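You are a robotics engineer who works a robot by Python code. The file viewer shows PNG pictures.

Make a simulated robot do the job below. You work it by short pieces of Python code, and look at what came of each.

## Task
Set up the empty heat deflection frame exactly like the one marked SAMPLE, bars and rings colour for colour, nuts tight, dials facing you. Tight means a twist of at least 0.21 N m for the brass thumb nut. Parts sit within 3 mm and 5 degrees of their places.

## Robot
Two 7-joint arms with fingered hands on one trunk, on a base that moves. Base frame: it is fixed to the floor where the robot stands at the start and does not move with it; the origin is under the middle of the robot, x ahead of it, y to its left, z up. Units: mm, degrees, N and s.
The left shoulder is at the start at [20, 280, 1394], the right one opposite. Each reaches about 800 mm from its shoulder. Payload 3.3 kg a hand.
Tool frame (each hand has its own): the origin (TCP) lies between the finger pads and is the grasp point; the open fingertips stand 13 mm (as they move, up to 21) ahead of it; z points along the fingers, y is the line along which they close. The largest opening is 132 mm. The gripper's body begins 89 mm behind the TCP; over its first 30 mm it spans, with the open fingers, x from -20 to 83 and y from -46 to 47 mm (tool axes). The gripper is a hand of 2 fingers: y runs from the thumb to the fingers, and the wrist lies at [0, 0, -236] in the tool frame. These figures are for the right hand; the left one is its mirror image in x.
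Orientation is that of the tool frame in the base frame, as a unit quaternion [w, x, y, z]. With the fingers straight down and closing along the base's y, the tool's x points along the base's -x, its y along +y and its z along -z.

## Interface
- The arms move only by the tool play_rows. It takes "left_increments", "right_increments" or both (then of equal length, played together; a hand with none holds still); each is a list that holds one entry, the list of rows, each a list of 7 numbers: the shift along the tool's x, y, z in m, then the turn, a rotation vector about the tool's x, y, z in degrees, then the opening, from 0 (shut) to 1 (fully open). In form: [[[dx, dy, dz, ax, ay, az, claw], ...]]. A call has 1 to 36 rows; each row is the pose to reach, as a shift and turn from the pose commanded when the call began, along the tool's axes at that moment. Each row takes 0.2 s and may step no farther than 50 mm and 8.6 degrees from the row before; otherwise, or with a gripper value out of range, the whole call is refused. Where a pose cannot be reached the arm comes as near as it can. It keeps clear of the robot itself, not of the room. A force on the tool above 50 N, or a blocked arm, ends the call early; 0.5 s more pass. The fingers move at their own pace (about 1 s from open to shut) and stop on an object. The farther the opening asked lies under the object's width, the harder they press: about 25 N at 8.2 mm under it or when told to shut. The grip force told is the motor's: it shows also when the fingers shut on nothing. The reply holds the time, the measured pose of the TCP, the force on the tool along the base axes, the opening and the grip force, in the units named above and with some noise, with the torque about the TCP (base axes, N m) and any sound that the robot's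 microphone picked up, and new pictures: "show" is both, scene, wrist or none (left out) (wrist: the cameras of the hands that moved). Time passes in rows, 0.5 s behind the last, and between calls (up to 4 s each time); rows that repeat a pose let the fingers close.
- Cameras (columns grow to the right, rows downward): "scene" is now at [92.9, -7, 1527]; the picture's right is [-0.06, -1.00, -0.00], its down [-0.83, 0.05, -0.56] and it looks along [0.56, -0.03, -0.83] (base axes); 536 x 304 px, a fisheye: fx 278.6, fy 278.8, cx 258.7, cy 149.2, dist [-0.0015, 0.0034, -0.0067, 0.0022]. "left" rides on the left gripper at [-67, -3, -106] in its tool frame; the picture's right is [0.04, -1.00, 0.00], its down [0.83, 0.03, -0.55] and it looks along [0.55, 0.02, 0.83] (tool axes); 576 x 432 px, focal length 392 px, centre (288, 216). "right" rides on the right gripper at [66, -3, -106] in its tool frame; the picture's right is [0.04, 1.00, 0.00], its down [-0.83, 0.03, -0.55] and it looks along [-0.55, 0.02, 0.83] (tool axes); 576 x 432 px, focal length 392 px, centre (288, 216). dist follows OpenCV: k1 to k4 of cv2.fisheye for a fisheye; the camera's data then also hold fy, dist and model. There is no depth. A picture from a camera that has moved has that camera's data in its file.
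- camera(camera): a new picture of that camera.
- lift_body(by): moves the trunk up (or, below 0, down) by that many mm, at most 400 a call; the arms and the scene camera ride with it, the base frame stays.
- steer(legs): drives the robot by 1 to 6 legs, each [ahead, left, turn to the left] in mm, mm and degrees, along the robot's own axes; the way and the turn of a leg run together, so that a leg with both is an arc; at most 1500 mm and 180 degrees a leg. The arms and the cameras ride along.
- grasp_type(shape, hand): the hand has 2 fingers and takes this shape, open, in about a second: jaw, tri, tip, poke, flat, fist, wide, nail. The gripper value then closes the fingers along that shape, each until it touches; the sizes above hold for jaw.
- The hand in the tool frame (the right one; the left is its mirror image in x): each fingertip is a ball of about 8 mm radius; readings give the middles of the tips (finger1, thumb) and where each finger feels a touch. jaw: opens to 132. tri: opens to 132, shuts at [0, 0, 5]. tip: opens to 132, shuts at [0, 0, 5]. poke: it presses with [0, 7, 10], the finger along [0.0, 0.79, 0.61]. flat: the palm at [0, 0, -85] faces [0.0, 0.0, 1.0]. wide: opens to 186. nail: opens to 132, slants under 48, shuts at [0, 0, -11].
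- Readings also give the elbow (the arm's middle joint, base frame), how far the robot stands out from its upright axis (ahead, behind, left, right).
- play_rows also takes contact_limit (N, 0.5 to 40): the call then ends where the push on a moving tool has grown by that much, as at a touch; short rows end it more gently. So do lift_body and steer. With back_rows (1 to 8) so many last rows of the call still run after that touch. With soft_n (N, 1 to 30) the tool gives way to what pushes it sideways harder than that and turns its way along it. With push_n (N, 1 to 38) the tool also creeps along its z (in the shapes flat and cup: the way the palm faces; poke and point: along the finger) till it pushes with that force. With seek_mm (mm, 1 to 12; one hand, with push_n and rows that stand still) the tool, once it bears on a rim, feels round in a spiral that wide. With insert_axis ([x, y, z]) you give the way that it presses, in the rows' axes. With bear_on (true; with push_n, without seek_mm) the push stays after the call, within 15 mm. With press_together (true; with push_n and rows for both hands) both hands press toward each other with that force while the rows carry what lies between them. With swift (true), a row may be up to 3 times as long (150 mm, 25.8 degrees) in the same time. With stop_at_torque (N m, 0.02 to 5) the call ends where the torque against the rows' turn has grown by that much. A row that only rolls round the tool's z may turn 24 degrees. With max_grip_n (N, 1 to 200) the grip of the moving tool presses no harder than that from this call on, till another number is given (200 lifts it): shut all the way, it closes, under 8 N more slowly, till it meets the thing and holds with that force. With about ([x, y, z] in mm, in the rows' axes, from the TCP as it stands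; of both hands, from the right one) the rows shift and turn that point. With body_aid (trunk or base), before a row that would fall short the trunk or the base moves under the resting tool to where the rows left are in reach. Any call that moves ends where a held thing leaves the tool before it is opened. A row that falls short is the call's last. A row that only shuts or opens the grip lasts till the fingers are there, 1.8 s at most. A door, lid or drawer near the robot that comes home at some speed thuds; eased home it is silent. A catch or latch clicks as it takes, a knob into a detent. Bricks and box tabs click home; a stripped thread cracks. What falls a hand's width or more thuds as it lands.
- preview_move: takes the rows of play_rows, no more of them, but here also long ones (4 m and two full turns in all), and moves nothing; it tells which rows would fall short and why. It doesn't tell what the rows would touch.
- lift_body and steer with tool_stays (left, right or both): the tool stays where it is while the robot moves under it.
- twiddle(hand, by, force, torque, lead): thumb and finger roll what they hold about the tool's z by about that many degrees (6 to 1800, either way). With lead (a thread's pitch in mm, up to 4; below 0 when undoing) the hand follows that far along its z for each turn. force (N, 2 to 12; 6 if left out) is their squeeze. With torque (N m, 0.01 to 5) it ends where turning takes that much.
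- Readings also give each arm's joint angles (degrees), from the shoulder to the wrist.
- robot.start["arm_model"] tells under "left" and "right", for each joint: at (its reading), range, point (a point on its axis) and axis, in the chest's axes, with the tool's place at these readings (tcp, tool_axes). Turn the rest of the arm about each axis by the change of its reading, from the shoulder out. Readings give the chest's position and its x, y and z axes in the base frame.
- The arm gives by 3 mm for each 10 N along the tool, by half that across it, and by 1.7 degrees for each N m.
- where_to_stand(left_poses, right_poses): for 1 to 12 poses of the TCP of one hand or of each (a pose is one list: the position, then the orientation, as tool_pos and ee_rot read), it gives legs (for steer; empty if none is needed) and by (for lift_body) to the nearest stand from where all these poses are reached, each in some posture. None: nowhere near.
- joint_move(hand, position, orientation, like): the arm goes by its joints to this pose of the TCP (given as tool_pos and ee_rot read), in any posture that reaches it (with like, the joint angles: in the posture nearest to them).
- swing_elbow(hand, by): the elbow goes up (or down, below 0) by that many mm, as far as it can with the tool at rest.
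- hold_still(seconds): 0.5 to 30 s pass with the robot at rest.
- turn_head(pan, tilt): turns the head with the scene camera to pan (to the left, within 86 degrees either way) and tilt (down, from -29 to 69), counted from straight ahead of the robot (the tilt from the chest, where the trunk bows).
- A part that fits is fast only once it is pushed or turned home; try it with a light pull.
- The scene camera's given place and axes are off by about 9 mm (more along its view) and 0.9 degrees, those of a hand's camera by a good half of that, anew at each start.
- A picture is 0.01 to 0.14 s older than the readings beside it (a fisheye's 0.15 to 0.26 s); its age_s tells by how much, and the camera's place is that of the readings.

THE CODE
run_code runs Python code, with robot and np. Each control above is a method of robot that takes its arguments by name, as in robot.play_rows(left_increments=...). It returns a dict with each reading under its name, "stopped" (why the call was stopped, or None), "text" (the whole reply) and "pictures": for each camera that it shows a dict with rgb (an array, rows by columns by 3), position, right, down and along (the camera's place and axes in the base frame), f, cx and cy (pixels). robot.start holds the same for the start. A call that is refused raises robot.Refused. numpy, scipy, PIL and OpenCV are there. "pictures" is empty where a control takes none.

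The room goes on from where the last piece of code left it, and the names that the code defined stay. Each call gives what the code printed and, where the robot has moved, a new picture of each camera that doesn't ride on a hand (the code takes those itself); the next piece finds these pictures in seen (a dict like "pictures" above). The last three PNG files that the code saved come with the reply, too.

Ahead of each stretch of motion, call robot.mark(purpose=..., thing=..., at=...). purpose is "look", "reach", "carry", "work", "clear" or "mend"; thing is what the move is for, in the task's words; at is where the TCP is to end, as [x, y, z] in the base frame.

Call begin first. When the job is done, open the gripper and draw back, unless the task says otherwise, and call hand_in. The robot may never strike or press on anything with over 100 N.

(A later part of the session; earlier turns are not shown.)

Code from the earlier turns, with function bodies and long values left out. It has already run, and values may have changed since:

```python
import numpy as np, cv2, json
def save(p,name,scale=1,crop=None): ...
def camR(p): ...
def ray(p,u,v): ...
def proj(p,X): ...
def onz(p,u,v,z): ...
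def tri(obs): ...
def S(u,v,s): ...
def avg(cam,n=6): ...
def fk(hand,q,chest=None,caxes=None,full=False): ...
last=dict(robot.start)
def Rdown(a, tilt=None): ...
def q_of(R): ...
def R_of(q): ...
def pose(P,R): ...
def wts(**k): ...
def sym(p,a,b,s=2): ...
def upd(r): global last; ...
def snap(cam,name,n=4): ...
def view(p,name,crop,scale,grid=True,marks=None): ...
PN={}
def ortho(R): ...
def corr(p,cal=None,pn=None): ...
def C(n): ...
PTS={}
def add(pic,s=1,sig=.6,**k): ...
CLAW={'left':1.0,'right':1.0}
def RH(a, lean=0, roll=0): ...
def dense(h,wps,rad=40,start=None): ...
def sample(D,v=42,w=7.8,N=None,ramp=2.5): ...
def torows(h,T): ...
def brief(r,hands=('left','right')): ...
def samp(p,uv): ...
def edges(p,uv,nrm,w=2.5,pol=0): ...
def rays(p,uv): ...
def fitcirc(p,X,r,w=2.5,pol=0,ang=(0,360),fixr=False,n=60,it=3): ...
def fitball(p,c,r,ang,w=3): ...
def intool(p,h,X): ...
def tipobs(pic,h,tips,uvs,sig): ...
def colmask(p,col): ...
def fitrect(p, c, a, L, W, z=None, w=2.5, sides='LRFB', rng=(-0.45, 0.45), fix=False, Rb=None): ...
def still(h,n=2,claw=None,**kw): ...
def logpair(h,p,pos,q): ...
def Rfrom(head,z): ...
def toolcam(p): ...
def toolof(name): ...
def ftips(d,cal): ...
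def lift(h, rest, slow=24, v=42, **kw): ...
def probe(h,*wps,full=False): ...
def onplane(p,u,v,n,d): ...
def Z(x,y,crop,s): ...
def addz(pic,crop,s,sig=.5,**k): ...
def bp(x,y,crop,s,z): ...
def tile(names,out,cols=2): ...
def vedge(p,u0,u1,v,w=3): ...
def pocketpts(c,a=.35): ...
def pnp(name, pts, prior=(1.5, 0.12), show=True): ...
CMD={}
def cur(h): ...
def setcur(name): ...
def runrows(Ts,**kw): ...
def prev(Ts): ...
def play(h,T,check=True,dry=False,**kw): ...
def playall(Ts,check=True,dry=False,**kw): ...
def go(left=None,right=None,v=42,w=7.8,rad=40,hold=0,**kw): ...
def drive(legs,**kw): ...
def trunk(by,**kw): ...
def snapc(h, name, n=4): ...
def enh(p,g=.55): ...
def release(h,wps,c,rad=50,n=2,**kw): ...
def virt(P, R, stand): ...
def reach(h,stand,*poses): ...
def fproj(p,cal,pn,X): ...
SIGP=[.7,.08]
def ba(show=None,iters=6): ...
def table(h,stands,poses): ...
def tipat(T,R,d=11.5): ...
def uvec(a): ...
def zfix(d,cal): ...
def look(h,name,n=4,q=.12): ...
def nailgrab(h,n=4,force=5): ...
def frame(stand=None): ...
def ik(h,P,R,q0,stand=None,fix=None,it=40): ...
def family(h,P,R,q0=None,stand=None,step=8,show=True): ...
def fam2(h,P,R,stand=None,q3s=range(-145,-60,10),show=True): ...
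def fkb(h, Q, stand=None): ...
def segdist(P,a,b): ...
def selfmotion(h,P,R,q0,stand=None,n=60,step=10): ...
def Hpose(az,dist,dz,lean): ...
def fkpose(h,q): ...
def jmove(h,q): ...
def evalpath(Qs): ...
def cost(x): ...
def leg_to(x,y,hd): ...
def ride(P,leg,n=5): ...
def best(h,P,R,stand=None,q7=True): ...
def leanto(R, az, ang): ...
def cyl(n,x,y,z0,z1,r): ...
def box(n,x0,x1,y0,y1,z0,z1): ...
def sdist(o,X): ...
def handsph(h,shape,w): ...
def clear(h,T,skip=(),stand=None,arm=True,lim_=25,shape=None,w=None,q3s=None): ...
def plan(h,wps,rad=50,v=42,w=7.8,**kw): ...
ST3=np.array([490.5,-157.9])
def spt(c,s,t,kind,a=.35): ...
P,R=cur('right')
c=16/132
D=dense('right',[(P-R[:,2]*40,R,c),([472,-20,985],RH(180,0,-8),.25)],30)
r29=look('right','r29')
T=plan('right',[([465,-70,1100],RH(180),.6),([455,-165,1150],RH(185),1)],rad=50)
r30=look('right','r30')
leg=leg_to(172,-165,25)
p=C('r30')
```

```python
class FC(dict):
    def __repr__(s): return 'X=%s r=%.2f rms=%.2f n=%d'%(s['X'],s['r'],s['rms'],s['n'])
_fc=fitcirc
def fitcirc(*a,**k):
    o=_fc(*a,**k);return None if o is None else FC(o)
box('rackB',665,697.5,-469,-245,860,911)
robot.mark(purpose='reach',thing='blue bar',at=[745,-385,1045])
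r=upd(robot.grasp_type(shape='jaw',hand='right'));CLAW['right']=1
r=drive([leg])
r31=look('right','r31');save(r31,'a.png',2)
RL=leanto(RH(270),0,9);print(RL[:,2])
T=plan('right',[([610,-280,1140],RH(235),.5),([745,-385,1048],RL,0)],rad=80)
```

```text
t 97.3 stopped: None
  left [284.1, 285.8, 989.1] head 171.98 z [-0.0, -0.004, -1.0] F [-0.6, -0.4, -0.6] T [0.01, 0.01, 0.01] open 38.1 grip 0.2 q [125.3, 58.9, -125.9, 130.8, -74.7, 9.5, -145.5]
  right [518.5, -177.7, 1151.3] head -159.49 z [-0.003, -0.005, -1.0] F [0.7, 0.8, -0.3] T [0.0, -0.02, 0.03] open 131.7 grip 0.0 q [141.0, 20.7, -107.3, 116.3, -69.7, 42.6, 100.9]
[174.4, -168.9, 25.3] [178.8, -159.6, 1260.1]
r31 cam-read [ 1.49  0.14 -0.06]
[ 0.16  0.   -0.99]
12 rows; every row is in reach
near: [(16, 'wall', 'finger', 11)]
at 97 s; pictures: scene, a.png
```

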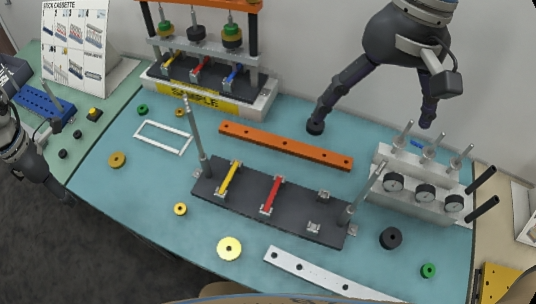

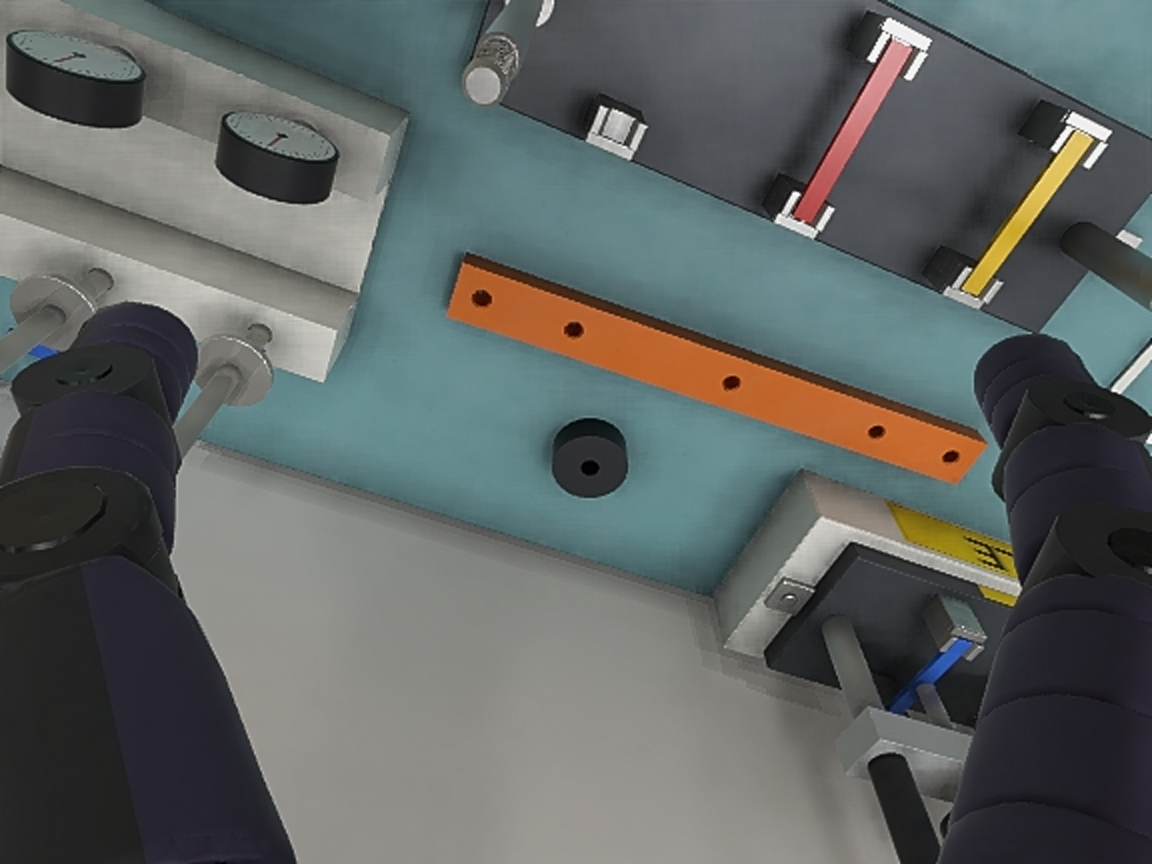

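```python
add('r31',2,or5=(482,297.5),or4=(573.5,329),or3=(731.5,382),or2=(877,431.5),or1=(951,456),blackB=(590,467),dial1=(281,137),dial2=(76,55),postR=(482,86),rackBL=(323,381),rackBLf=(334,332))
T=plan('right',[([600,-270,1140],RH(232),.03),([745,-385,1048],RL,.03)],rad=80,v=36)
r=play('right',T,max_grip_n=20)
r32=look('right','r32');save(r32,'a.png',2);print(last['right_fingertips'],last['right_elbow'])
s32=snap('scene','s32');view(s32,'b.png',(300,0,536,240),4)
```

```text
12 rows; every row is in reach
near: [(16, 'wall', 'finger', 11)]
t 100.9 stopped: None
  right [744.9, -385.8, 1047.1] head -90.32 z [0.158, -0.0, -0.987] F [-0.1, 0.7, -0.4] T [0.03, 0.0, 0.02] open 14.7 grip 0.0 q [132.6, 50.8, -135.8, 96.6, -71.8, 15.3, -24.7]
  | right joints allow a turn about the tool's z of: [200.0, -150.0]
r32 cam-cmd [ 2.73 -3.53 -0.61] read-cmd [-0.1 -0.8 -0.9] rot [ 0.05 -0.05 -0.23]
[[0.3, 11.3, 6.1], [-0.4, -21.0, 5.1]] [552.5, -531.4, 1377.0]
at 101 s; pictures: scene, a.png, b.png
```

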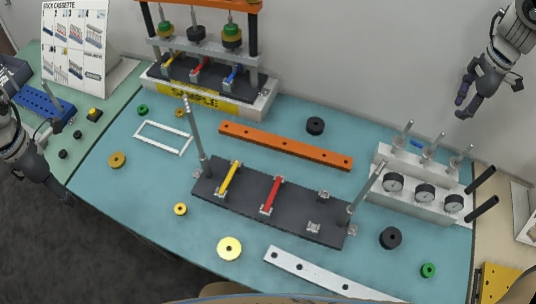

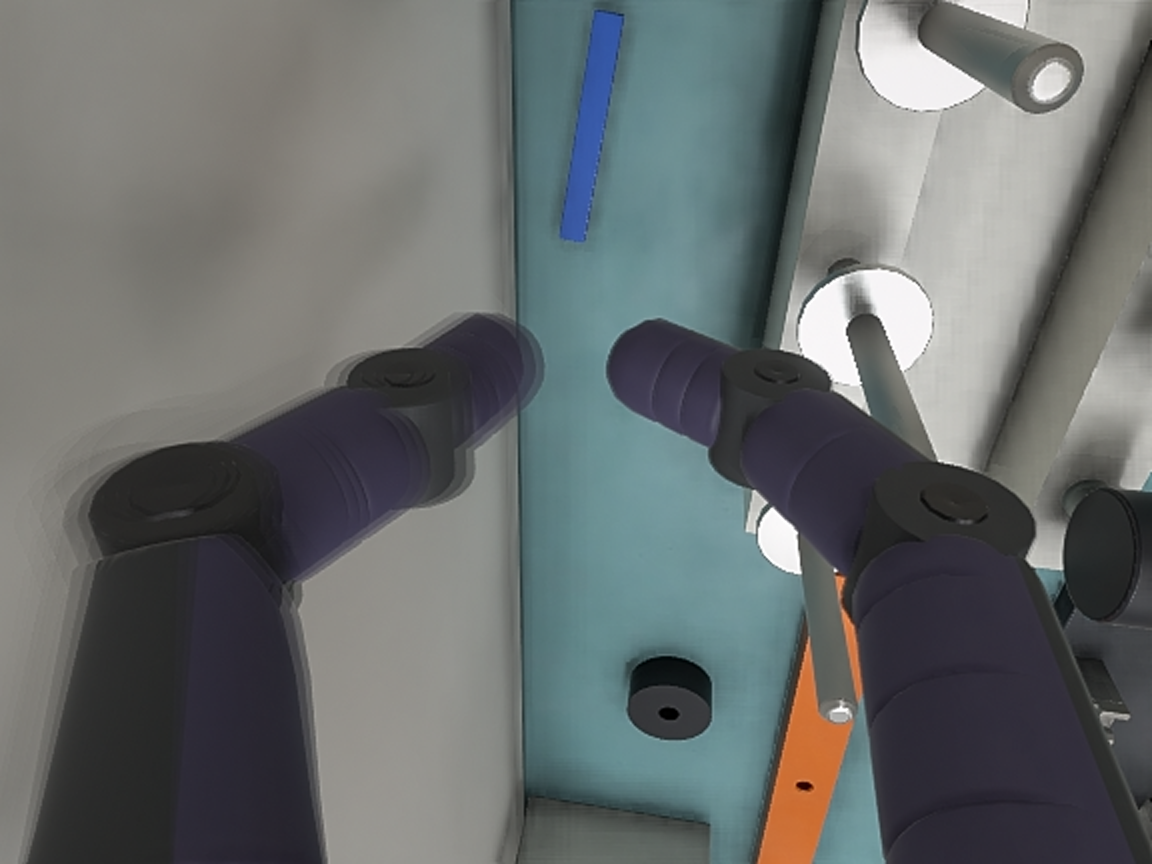

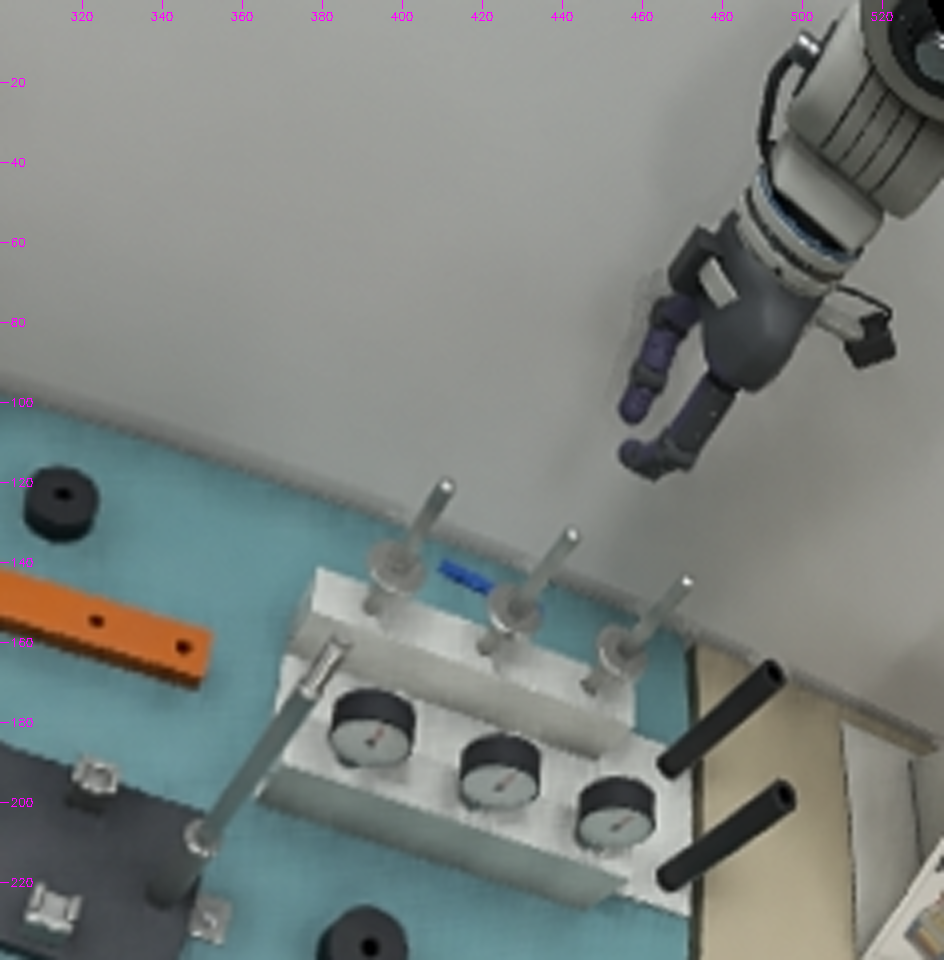

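```python
r33=look('right','r33')
add('r33',2,rod3=(1051,80),rod1=(840,713),blackB=(668.5,713),or3=(804,786),rackBL=(745,531),blueA=(572.5,240))
SIGP[0]=.9
ba(['rod','rack','blue','post','black'])
p=C('r33');print(PN['r33'],toolof('r33')[0],r33['est'][0])
print(fitrect(p,[769.3,-383,864],83.6,80,10,w=5))
print('edge',[onz(p,*S(*uv,2),860).round(1) for uv in((511,20),(516,280),(523,700))],'rack back',[onz(p,*S(*uv,2),910).round(1) for uv in((838,10),(784,310))])
print(fitcirc(p,[681.8,-356.3,950],18,w=4),fitcirc(p,[682.4,-431.5,950],18,w=4))
view(r33,'a.png',(220,0,576,290),4)
```

```text
r33 cam-cmd [ 0.91 -0.97  0.  ] read-cmd [-1.92  1.76 -0.28] rot [ 0. -0.  0.]
cost img 154/764 extra 6.7/26 prior 39.2
scene [ 2.39 -3.05  0.71  0.16 -0.76 -0.59] +- [1.03 1.38 0.79 0.12 0.09 0.06]
left [ 1.24 -0.84  1.51 -0.52  0.05  0.06] +- [0.32 0.5  0.51 0.1  0.1  0.09]
right [-2.69  5.   -2.9  -0.09  0.22  0.29] +- [0.3  0.42 0.46 0.07 0.06 0.06]
blackB [713.95 -89.75 879.63] +- [0.73 0.49 0.92]
blackR [ 496.84 -324.87  879.  ] +- [0.53 0.43 0.95]
blueA [ 777.84 -343.84  862.03] +- [0.8  0.63 1.35]
postL [ 489.42   82.96 1115.4 ] +- [0.58 0.61 1.21]
postR [ 491.8  -210.61 1112.13] +- [0.69 0.46 1.26]
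rackBL [ 697.38 -246.83  908.91] +- [0.63 0.5  0.87]
rackBLf [ 667.73 -247.52  907.85] +- [1.22 0.56 1.67]
rackBR [ 698.84 -467.66  909.15] +- [1.79 0.63 2.42]
rod1 [ 681.37 -281.69 1018.47] +- [0.57 0.48 0.66]
rod2 [ 682.78 -356.81 1016.56] +- [1.21 0.61 1.12]
rod3 [ 682.48 -432.39 1017.57] +- [0.59 0.5  0.78]
  bad rackBL r1 [-2.01  0.61]
[-0.76  0.73 -0.39  0.01  0.02  0.02] [ 746.97 -387.8  1047.  ] [ 746.88 -387.66 1047.36]
(array([ 773.1 , -383.72,   82.87,   79.4 ,    9.75]), 0.2, {'L': 40, 'R': 40, 'F': 10, 'B': 10})
edge [array([ 802.2, -419. ,  860. ]), array([ 801.1, -323.9,  860. ]), array([798.9, -55.8, 860. ])] rack back [array([ 701. , -431.5,  910. ]), array([ 699.6, -343.8,  910. ])]
X=[ 683.04 -357.83  950.  ] r=17.54 rms=0.16 n=47 X=[ 683.62 -432.46  950.  ] r=17.42 rms=0.14 n=29
at 101 s; pictures: a.png
```

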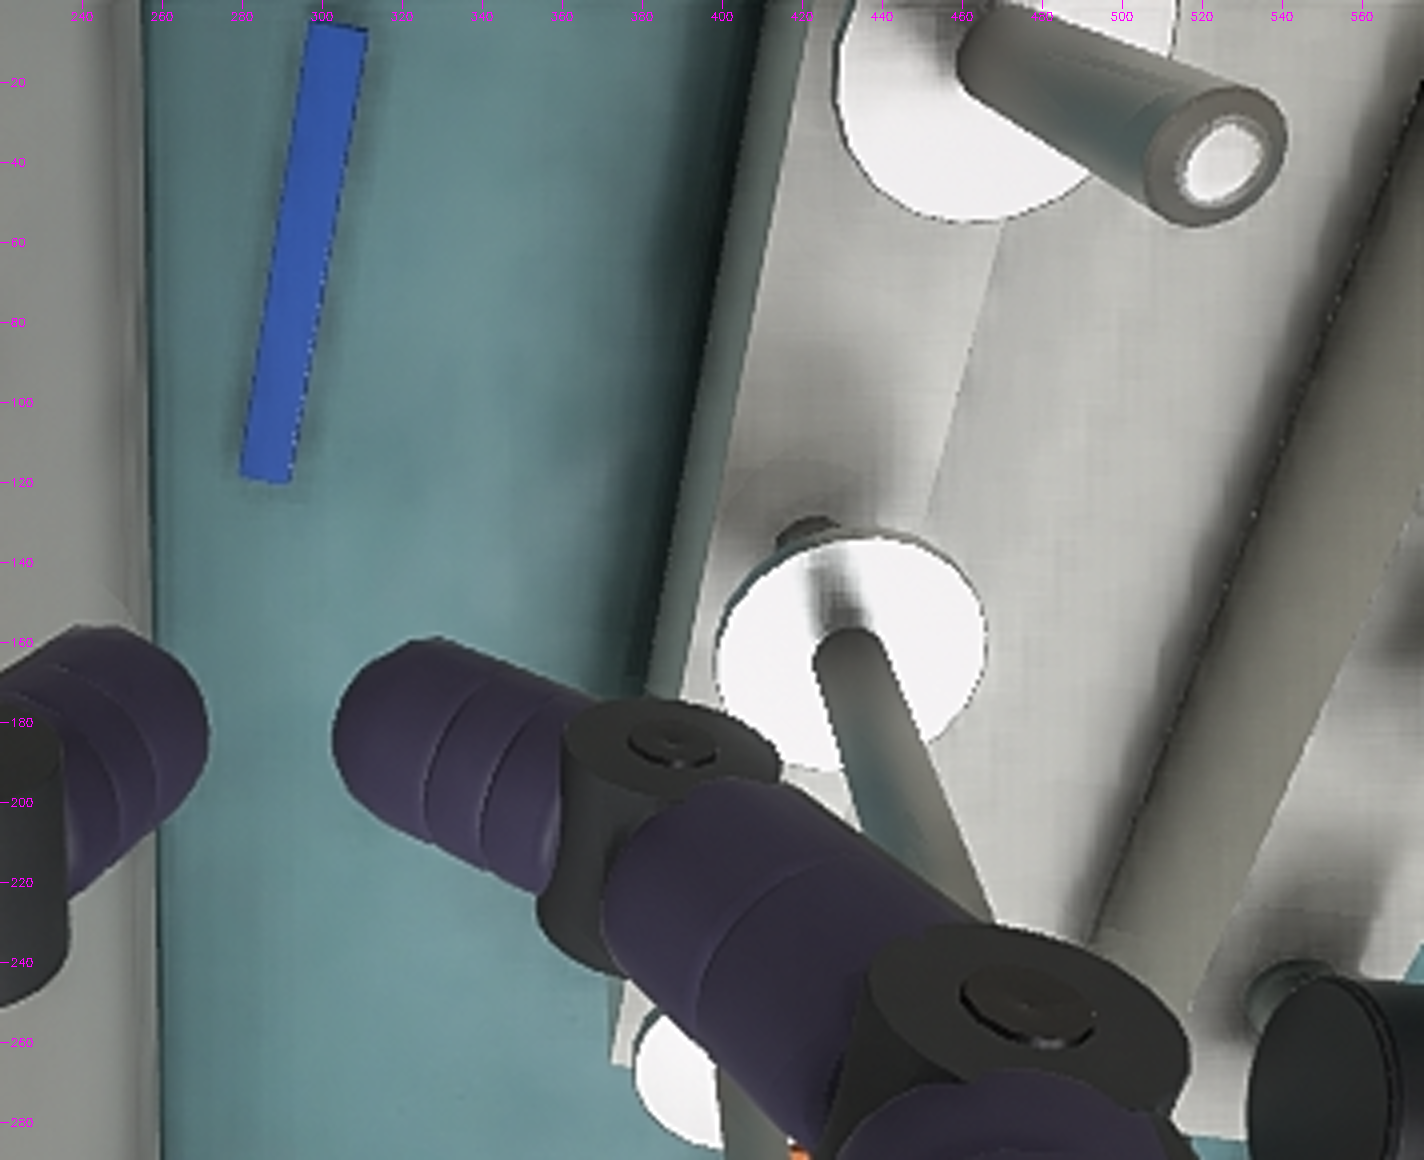

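```python
setcur('r33')
box('wall',806,900,-2000,2000,0,3000);box('rackB',667,700,-469,-245,860,910)
for i in(1,2,3): cyl('rod%d'%i,*PTS['rod%d'%i][:2],860,1019,4);cyl('collar%d'%i,*PTS['rod%d'%i][:2],946,951,18)
RL=leanto(RH(270),0,11)
CLAW['right']=0
T=plan('right',[([753,-398,985],RL,0),([755,-400,920],RL,0)],v=28,w=0.0+7.8,arm=False)
robot.mark(purpose='reach',thing='blue bar',at=[761.8,-400,877])
r=play('right',T,max_grip_n=10)
r34=look('right','r34');save(r34,'a.png',2);print(last['right_fingertips'])
print(fitrect(C('r34'),[773.1,-383.7,864],82.9,80,10,w=5),CMD['right'][0])
```

```text
7 rows; every row is in reach
near: [(6, 'wall', 'finger', 6), (11, 'collar3', 'finger', 6), (16, 'rod3', 'body', 6), (19, 'collar2', 'finger', 6), (24, 'rod3', 'finger', 4), (25, 'rod2', 'body', 6)]
t 103.1 stopped: None
  right [752.2, -399.7, 920.8] head -89.68 z [0.189, 0.001, -0.982] F [0.6, 0.1, -0.1] T [-0.01, -0.01, 0.0] open 0.1 grip 10.4 q [106.6, 57.2, -124.2, 93.6, -63.4, -2.3, -29.7]
  | right joints allow a turn about the tool's z of: [210.0, -150.0]
r34 cam-cmd [-1.37 -0.23  0.33] read-cmd [-2.8  0.3  0.8] rot [-0.1   0.18  0.32]
[[-0.4, 3.7, 5.6], [0.3, -6.6, 5.5]]
(array([ 772.67, -383.55,   83.07,   79.7 ,    9.54]), 0.09, {'L': 25, 'R': 21, 'F': 6, 'B': 10}) [ 754.31 -400.04  920.18]
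at 103 s; pictures: scene, a.png
```

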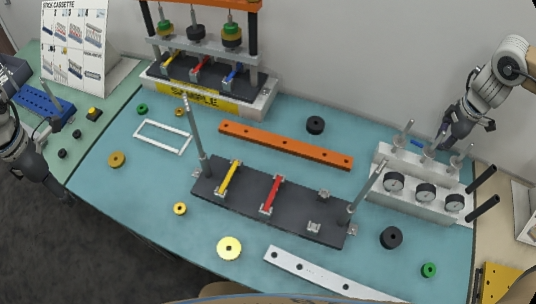

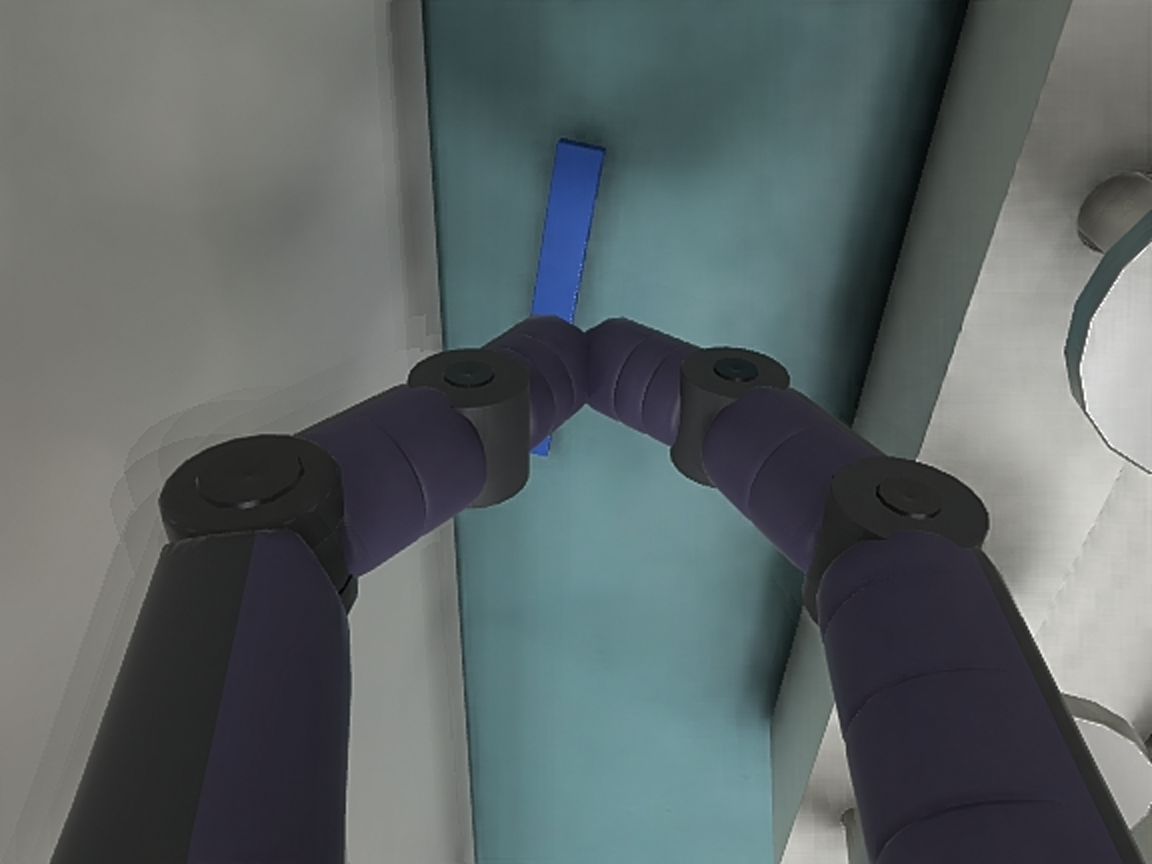

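```python
r=go(right=[([758,-400,895],RL),([760.8,-400,884],RL),([760.8,-400,876],RL)],v=5,rad=5,contact_limit=3)
r35=look('right','r35');save(r35,'a.png',2);print(CMD['right'][0],last['right_fingertips'])
```

```text
t 106.3 stopped: stopped in row 12 (right hand): the force on the tool changed by as much as was asked; the commanded pose now lies on the row's line, as far along as the tool got
  right [760.5, -399.8, 876.8] head -90.23 z [0.193, 0.001, -0.981] F [-0.5, -0.2, 1.5] T [-0.04, -0.02, -0.01] open 0.1 grip 9.8 q [97.0, 55.7, -121.2, 87.9, -57.9, -5.1, -32.3]
  | right joints allow a turn about the tool's z of: [210.0, -140.0]
  | stopped in row 12 (right hand): the force on the tool changed by as much as was asked; the commanded pose now lies on the row's line, as far along as the tool got
r35 cam-read [ 0.25  0.35 -0.38]
[ 760.68 -399.54  876.52] [[-0.4, 3.7, 5.6], [0.3, -7.2, 4.2]]
at 106 s; pictures: scene, a.png
```

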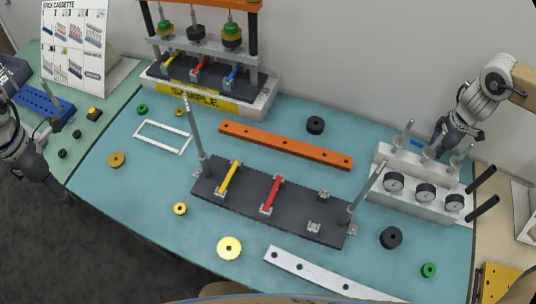

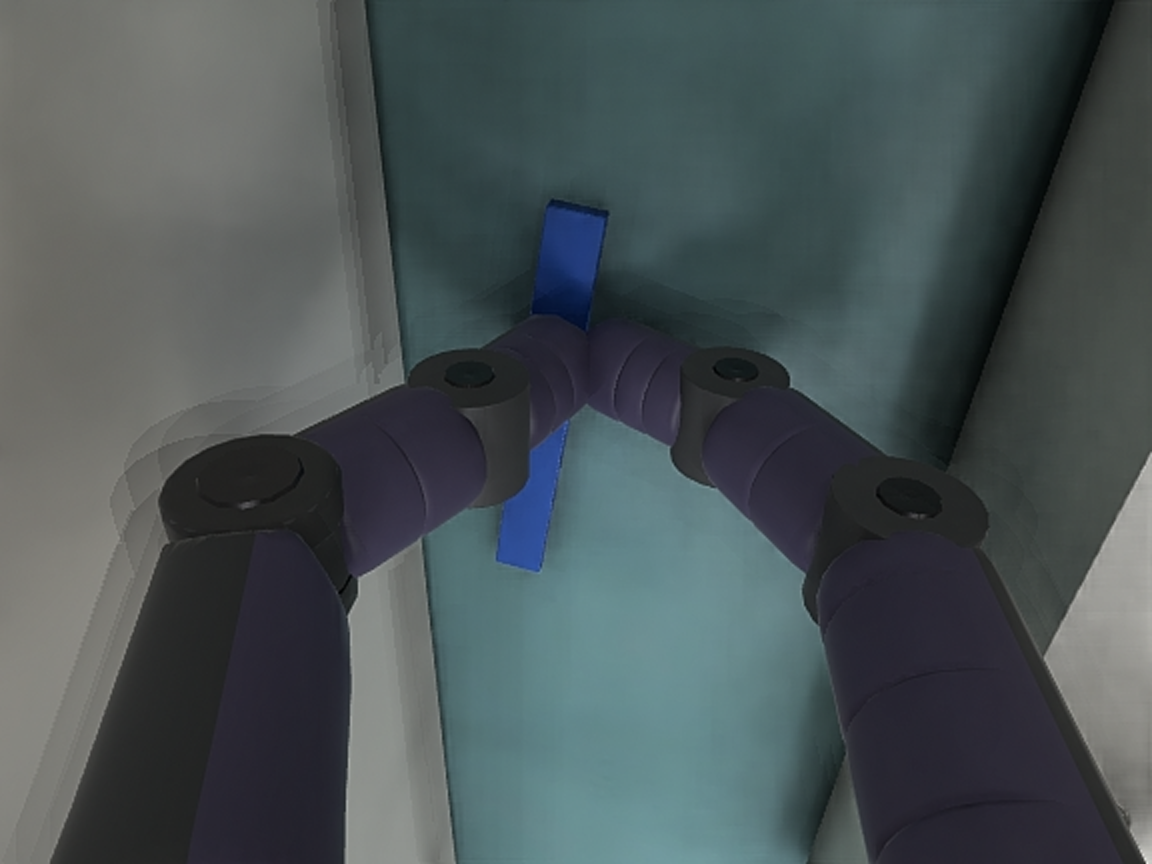

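```python
P,R=cur('right');R2=leanto(RH(270),0,6.5)
robot.mark(purpose='carry',thing='blue bar',at=[722,-200,876])
T=plan('right',[([756,-388,P[2]+.5],R2),([755.3,-325,P[2]+.5],R2)],rad=8,v=11,w=2.5,skip=('table',))
r=play('right',T,push_n=2.5)
r36=look('right','r36');save(r36,'a.png',2);print(CMD['right'][0])
```

```text
10 rows; every row is in reach
near: [(0, 'collar2', 'finger', 5), (0, 'rackB', 'finger', 0), (0, 'wall', 'finger', 2), (9, 'rod2', 'body', 5), (15, 'collar3', 'finger', 0), (17, 'wall', 'arm-95', 8), (20, 'rod3', 'body', 0), (23, 'collar1', 'finger', 9), (23, 'wall', 'arm-112', 2)]
t 108.8 stopped: None
  right [755.9, -324.6, 876.9] head -90.16 z [0.114, 0.001, -0.993] F [1.0, 0.0, 2.2] T [-0.01, -0.04, -0.01] open 0.1 grip 10.7 q [94.5, 42.1, -117.7, 79.3, -62.6, 1.5, -26.2]
  | right joints allow a turn about the tool's z of: [210.0, -150.0]
r36 cam-read [ 0.7  -0.37  0.58]
[ 756.42 -324.88  877.34]
at 109 s; pictures: scene, a.png
```

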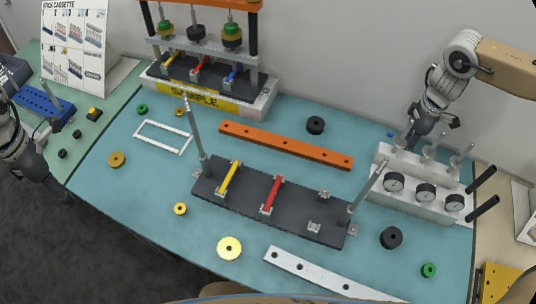

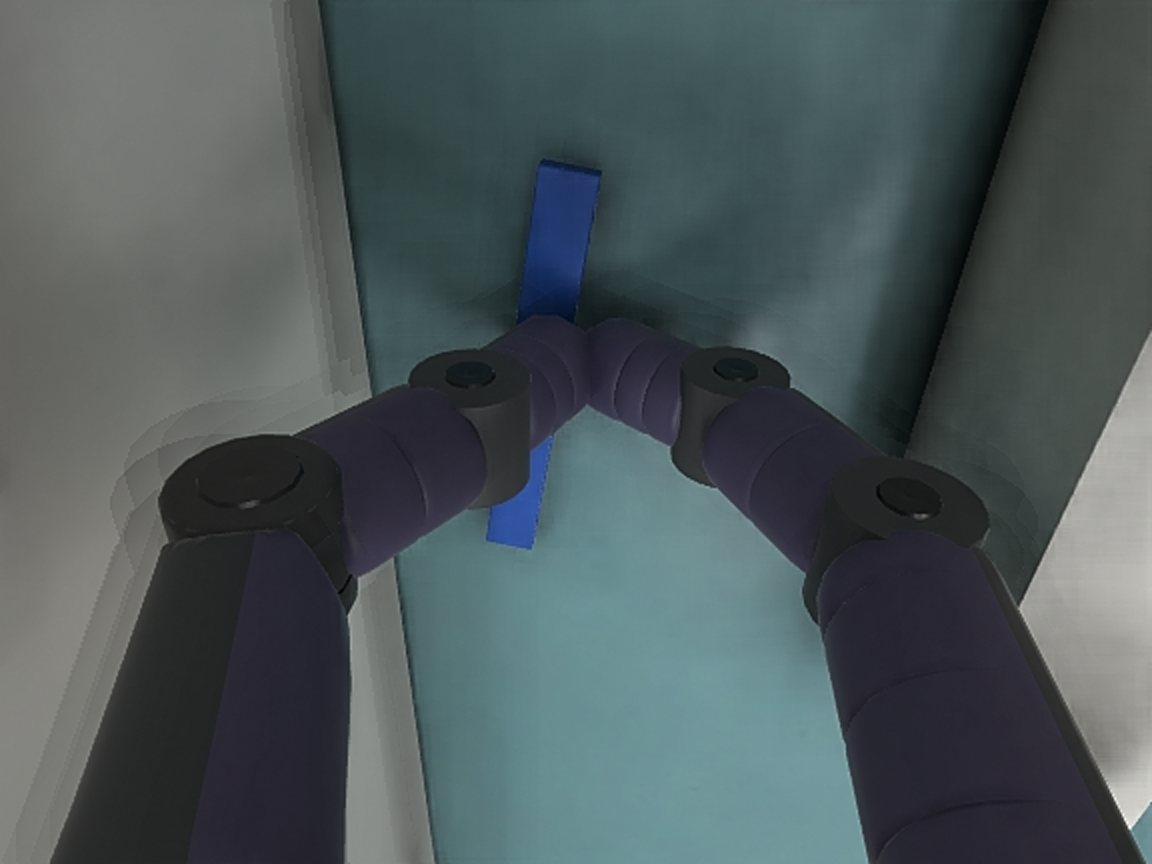

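```python
def barpose(name,A,B,z=864):
    p=C(name);a,b=onz(p,*S(*A,2),z),onz(p,*S(*B,2),z);return fitrect(p,(a+b)/2,np.degrees(np.arctan2(*(a-b)[[1,0]])),80,10,w=3)
for n,A_,B_ in(('r35',(519,566),(577,208)),('r36',(509,545),(570,169))):
    f=barpose(n,A_,B_);P,R=toolof(n);tip=P+R@[0,-6.9,4.8];e=uvec(f[0][2]);d=tip-np.r_[f[0][:2],864];print(n,f,'tip along',d@e,'across(+ toward robot)',d@np.array([-e[1],e[0],0]),tip)
```

```text
r35 (array([ 771.73, -384.43,   82.75,   80.84,    9.73]), 0.08, {'L': 33, 'R': 19, 'F': 10, 'B': 10}) tip along -15.43175135582986 across(+ toward robot) 1.4089319748004905 [ 768.38 -399.56  873.15]
r36 (array([ 767.96, -315.43,   82.52,   79.51,    9.55]), 0.1, {'L': 30, 'R': 19, 'F': 10, 'B': 10}) tip along -9.920110250972447 across(+ toward robot) 2.873350858599598 [ 763.82 -324.89  873.35]
at 109 s; pictures: none, as the robot has not moved
```

```python
P,R=cur('right');R3=leanto(RH(270),0,0)
T=plan('right',[([755.3,-228,P[2]],R2),([722,-185,P[2]+.8],R3)],rad=14,v=22,w=3.5,skip=('table',))
r=play('right',T,push_n=3)
r37=look('right','r37');save(r37,'a.png',2);print(CMD['right'][0])
```

```text
9 rows; every row is in reach
near: [(1, 'rackB', 'finger', 4), (1, 'wall', 'finger', 0), (2, 'collar1', 'finger', 2), (11, 'rod1', 'body', 2), (13, 'wall', 'wrist', 6), (17, 'wall', 'arm-95', 0), (19, 'collar2', 'finger', 0), (25, 'wall', 'arm-112', 0)]
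t 111.1 stopped: None
  right [721.5, -183.7, 877.4] head -90.00 z [0.004, -0.001, -1.0] F [0.6, -1.1, 4.0] T [0.0, -0.04, -0.03] open 0.1 grip 10.3 q [90.7, 16.5, -113.7, 58.5, -69.3, 11.7, -20.6]
  | right joints allow a turn about the tool's z of: [200.0, -170.0]
r37 cam-read [0.55 0.94 0.45]
[ 721.91 -183.    877.74]
at 111 s; pictures: scene, a.png
```

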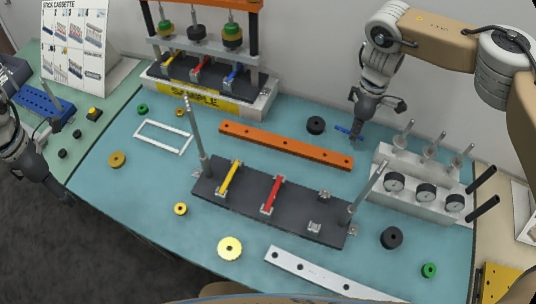

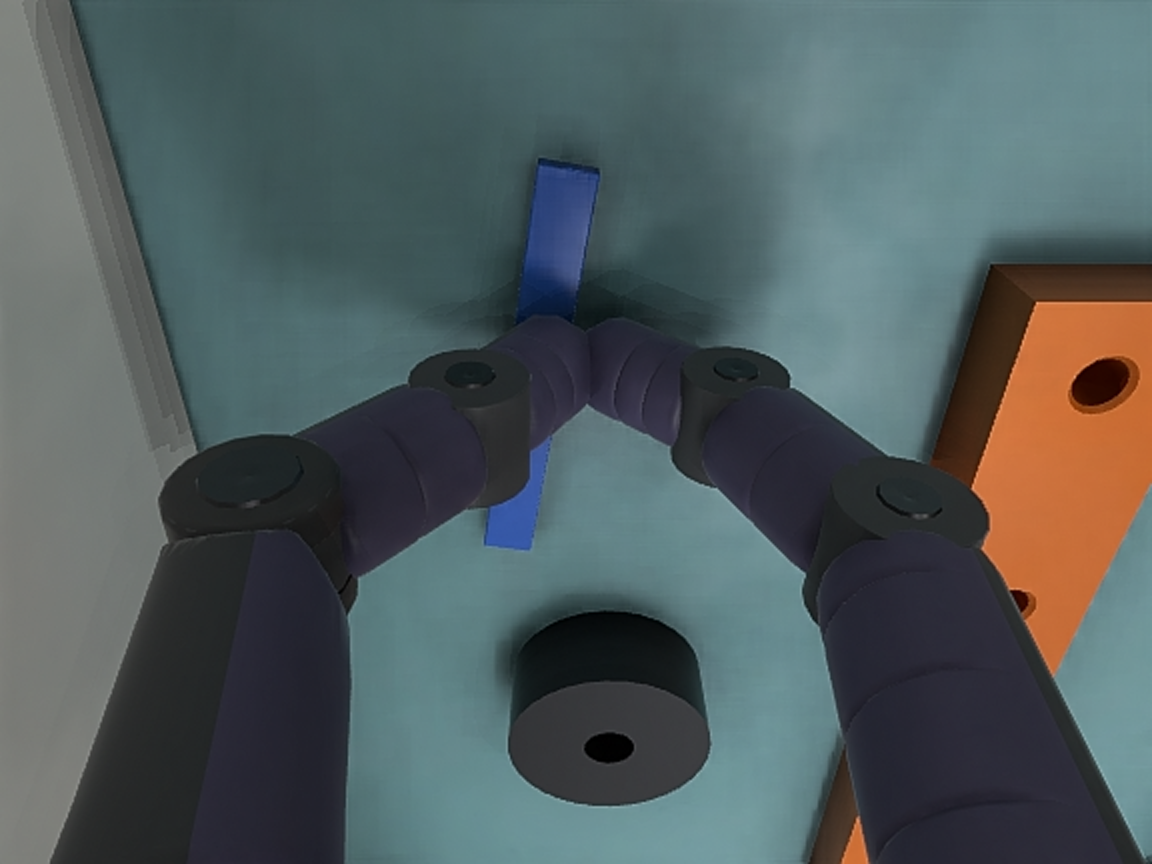

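```python
f=barpose('r37',(508,547),(568,168));print(f)
add('r37',2,blackB=(608.5,747),or5=(1104,384))
BB=np.r_[f[0][:2],864];a=f[0][2]+180
P,R=cur('right')
robot.mark(purpose='reach',thing='blue bar',at=[BB[0],BB[1],857])
r=go(right=[(P+[0,0,8],R,0),([712,-175,898],RH(a),.1)],v=16,rad=5)
r=upd(robot.grasp_type(shape='nail',hand='right'));CLAW['right']=1
r=still('right',1,19/132,max_grip_n=20);print(last['right_fingertips'])
```

```text
(array([ 732.05, -173.96,   82.71,   79.16,    9.45]), 0.07, {'L': 28, 'R': 18, 'F': 10, 'B': 10})
t 112.9 stopped: None
  right [710.7, -176.7, 895.9] head -97.22 z [-0.004, 0.002, -1.0] F [0.3, -0.2, 0.5] T [0.0, -0.02, 0.04] open 14.1 grip 0.1 q [92.0, 17.4, -110.1, 61.9, -72.9, 10.4, -11.8]
  | right joints allow a turn about the tool's z of: [190.0, -180.0]
t 116.8 stopped: None
  right [710.8, -176.7, 895.9] head -97.22 z [-0.004, 0.002, -1.0] F [0.2, 0.1, -1.0] T [-0.01, -0.01, 0.01] open 19.4 grip 0.1 q [92.0, 17.3, -110.1, 61.8, -72.9, 10.4, -11.8]
  | left_mean force: [-0.05, -0.07, -0.05]
  | right_mean force: [-0.1, -0.1, 0.17]
  | right joints allow a turn about the tool's z of: [190.0, -180.0]
[[1.2, 17.4, -11.5], [0.1, -18.7, -11.6]]
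at 117 s; pictures: scene
```

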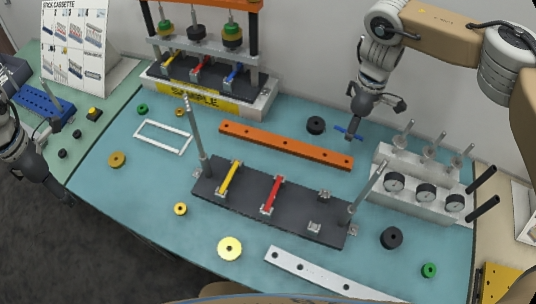

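```python
R3=RH(360.35,0,-25);print(R3[:,2])
G=np.array([BB[0],BB[1],868]);Rb=RH(a)
carry=[([725,-172,925],Rb),([620,-130,945],RH(320,0,-8)),([495,-125,955],R3),([490.5,-158,912],R3),([490.5,-159,903],R3)]
T=plan('right',[(G+[0,0,15],Rb),(G-[0,0,10],Rb)]+carry,rad=10,skip=('table',),lim_=30,w=8)
r=go(right=[(G+[-3,0,20],Rb),(G,Rb)],v=14,rad=10)
r38=look('right','r38');save(r38,'a.png',2);f=fitrect(C('r38'),BB,a,80,10,w=5);print(f,CMD['right'][0])
```

```text
[ 0.   -0.42 -0.91]
19 rows; every row is in reach
near: [(5, 'postRcol', 'finger', 18), (6, 'postR', 'finger', 18), (7, 'wall', 'finger', 1), (15, 'wall', 'arm-95', 1), (18, 'plate', 'finger', 18), (22, 'sup3B', 'finger', 18), (22, 'sup3F', 'finger', 18), (24, 'sup2B', 'finger', 18), (24, 'sup2F', 'finger', 18), (28, 'collar1', 'camera', 1), (29, 'wall', 'arm-112', 1)]
t 118.1 stopped: None
  right [730.2, -174.9, 864.7] head -97.22 z [-0.006, 0.0, -1.0] F [-0.4, 0.0, -0.7] T [-0.01, 0.01, -0.01] open 19.2 grip 0.0 q [88.0, 11.8, -114.7, 47.2, -69.0, 15.1, -18.9]
  | right joints allow a turn about the tool's z of: [210.0, -170.0]
r38 cam-cmd [-1.03 -2.52 -2.6 ] read-cmd [-1.85 -0.94 -3.3 ] rot [0.03 0.4  0.16]
(array([ 731.24, -174.4 ,  262.73,   79.45,    9.41]), 0.06, {'L': 40, 'R': 40, 'F': 10, 'B': 10}) [ 730.94 -175.87  865.5 ]
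at 118 s; pictures: scene, a.png
```

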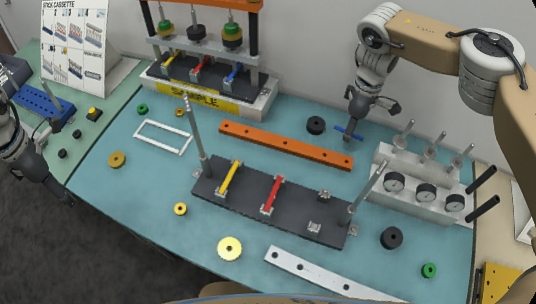

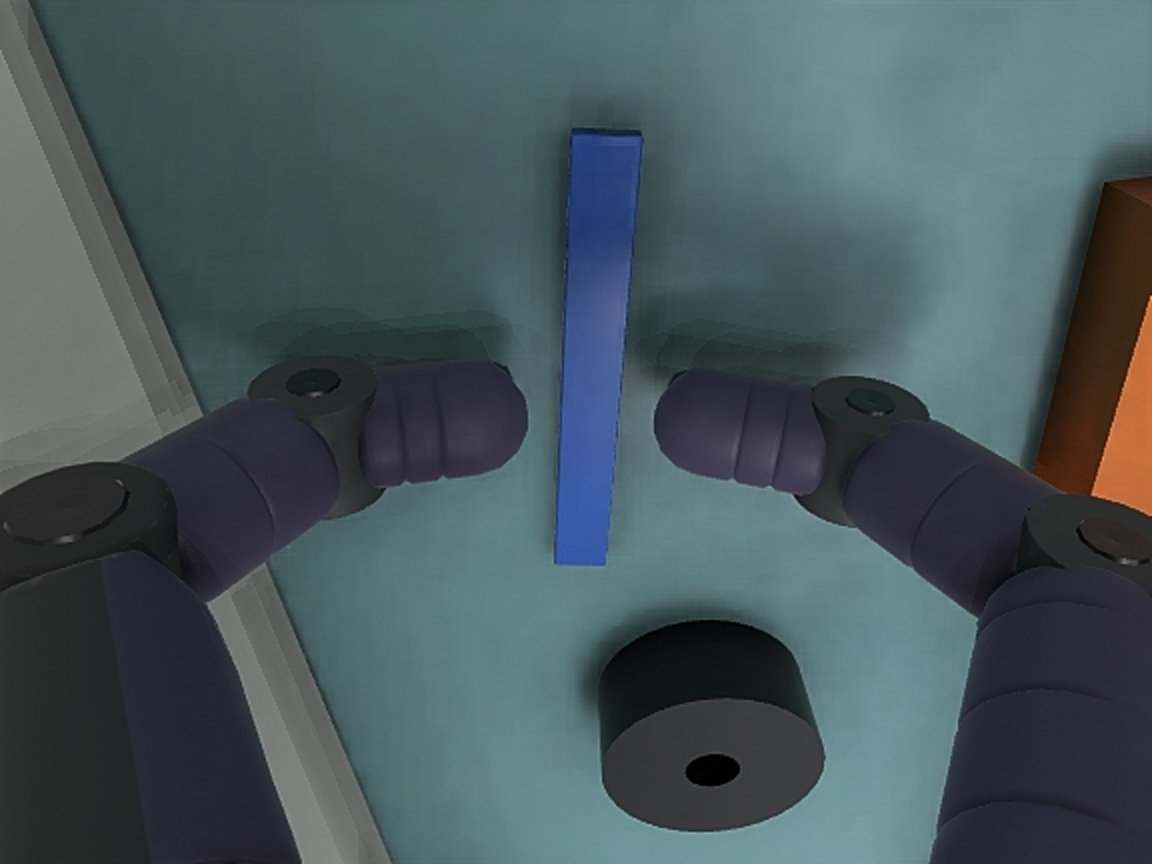

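```python
r=go(right=[([731.2,-174.9,859],RH(262.7))],v=5,max_grip_n=5)
r=nailgrab('right',5,5);print(last['right_fingertips'])
r39=look('right','r39');save(r39,'a.png',2);print(CMD['right'][0],fitrect(toolcam(r39),[0,-1,-6],0,80,10,w=6))
```

```text
t 119.2 stopped: None
  right [730.1, -174.6, 858.5] head -97.22 z [0.005, -0.006, -1.0] F [0.0, -0.7, -0.5] T [0.0, 0.0, -0.03] open 19.2 grip 0.0 q [87.2, 11.2, -115.0, 46.8, -68.4, 14.1, -18.5]
  | right joints allow a turn about the tool's z of: [220.0, -170.0]
t 121.1 stopped: None
  right [730.9, -174.6, 857.1] head -97.22 z [0.005, -0.003, -1.0] F [0.6, 0.3, 3.7] T [0.02, -0.01, 0.0] open 6.5 grip 4.7 q [86.9, 10.9, -115.2, 46.1, -68.1, 14.4, -18.8]
  | left_mean force: [0.01, -0.12, -0.13]
  | right_mean force: [-0.01, -0.04, 2.11]
  | right_touch: [[0.4, 7.4, -4.5], [0.5, -7.2, -5.4]]
  | right joints allow a turn about the tool's z of: [220.0, -170.0]
[[-0.5, 9.9, -10.6], [0.5, -12.0, -11.1]]
r39 cam-read [1.6  0.95 0.41]
[ 732.1  -173.89  857.41] (array([ 0.44, -0.72,  0.24, 81.09,  9.54]), 0.06, {'L': 38, 'R': 34, 'F': 9, 'B': 10})
at 121 s; pictures: scene, a.png
```

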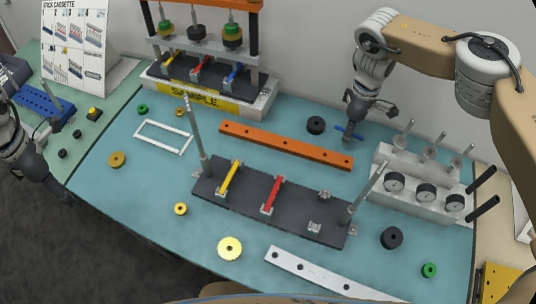

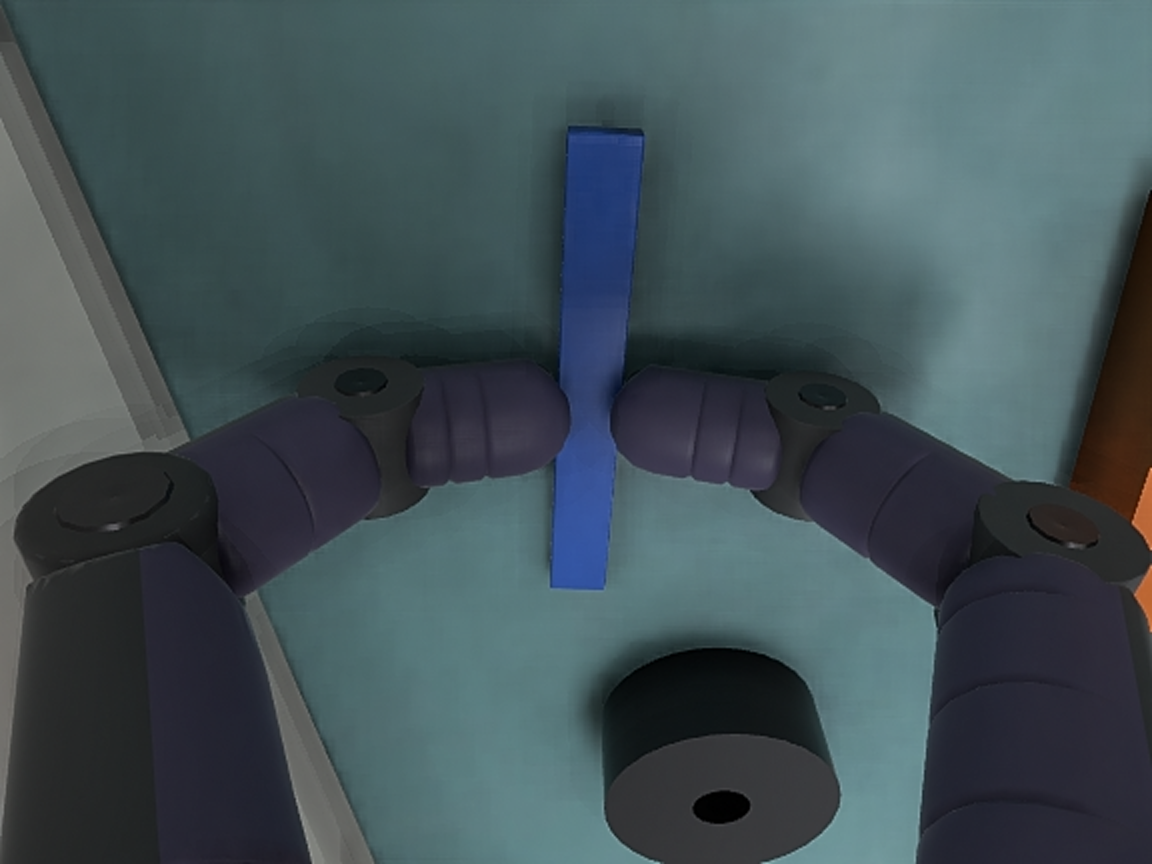

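```python
robot.mark(purpose='carry',thing='blue bar',at=[490.5,-159,903])
P,R=cur('right');BH=np.array([0,-1.1,-3]);tg=np.r_[ST3+[0,.7],904.2]-R3@BH;print(tg)
r=lift('right',[([724,-172,925],R),([620,-130,945],RH(320,0,-8)),([497,-128,950],R3),(tg+[0,3,16],R3)],v=32,rad=25)
r40=look('right','r40');print(last['right_elbow'])
view(r40,'a.png',(200,20,400,340),4,marks=proj(C('r40'),pocketpts(ST3)))
```

```text
[ 490.51 -159.46  901.95]
t 126.5 stopped: None
  right [489.1, -156.3, 918.0] head 0.49 z [-0.004, -0.422, -0.907] F [0.1, -0.2, 0.0] T [-0.03, -0.01, 0.01] open 3.8 grip 5.2 q [103.8, -14.7, -124.0, 89.5, -74.0, 27.8, -58.1]
  | right_touch: [[-0.7, 3.7, -3.5], [0.8, -6.1, -4.0]]
  | right joints allow a turn about the tool's z of: [230.0, -40.0]
r40 cam-cmd [ 0.91  0.34 -0.89] read-cmd [-1.41  0.16  0.05] rot [0.05 0.36 0.09]
[519.8, -205.6, 1309.4]
at 126 s; pictures: scene, a.png
```

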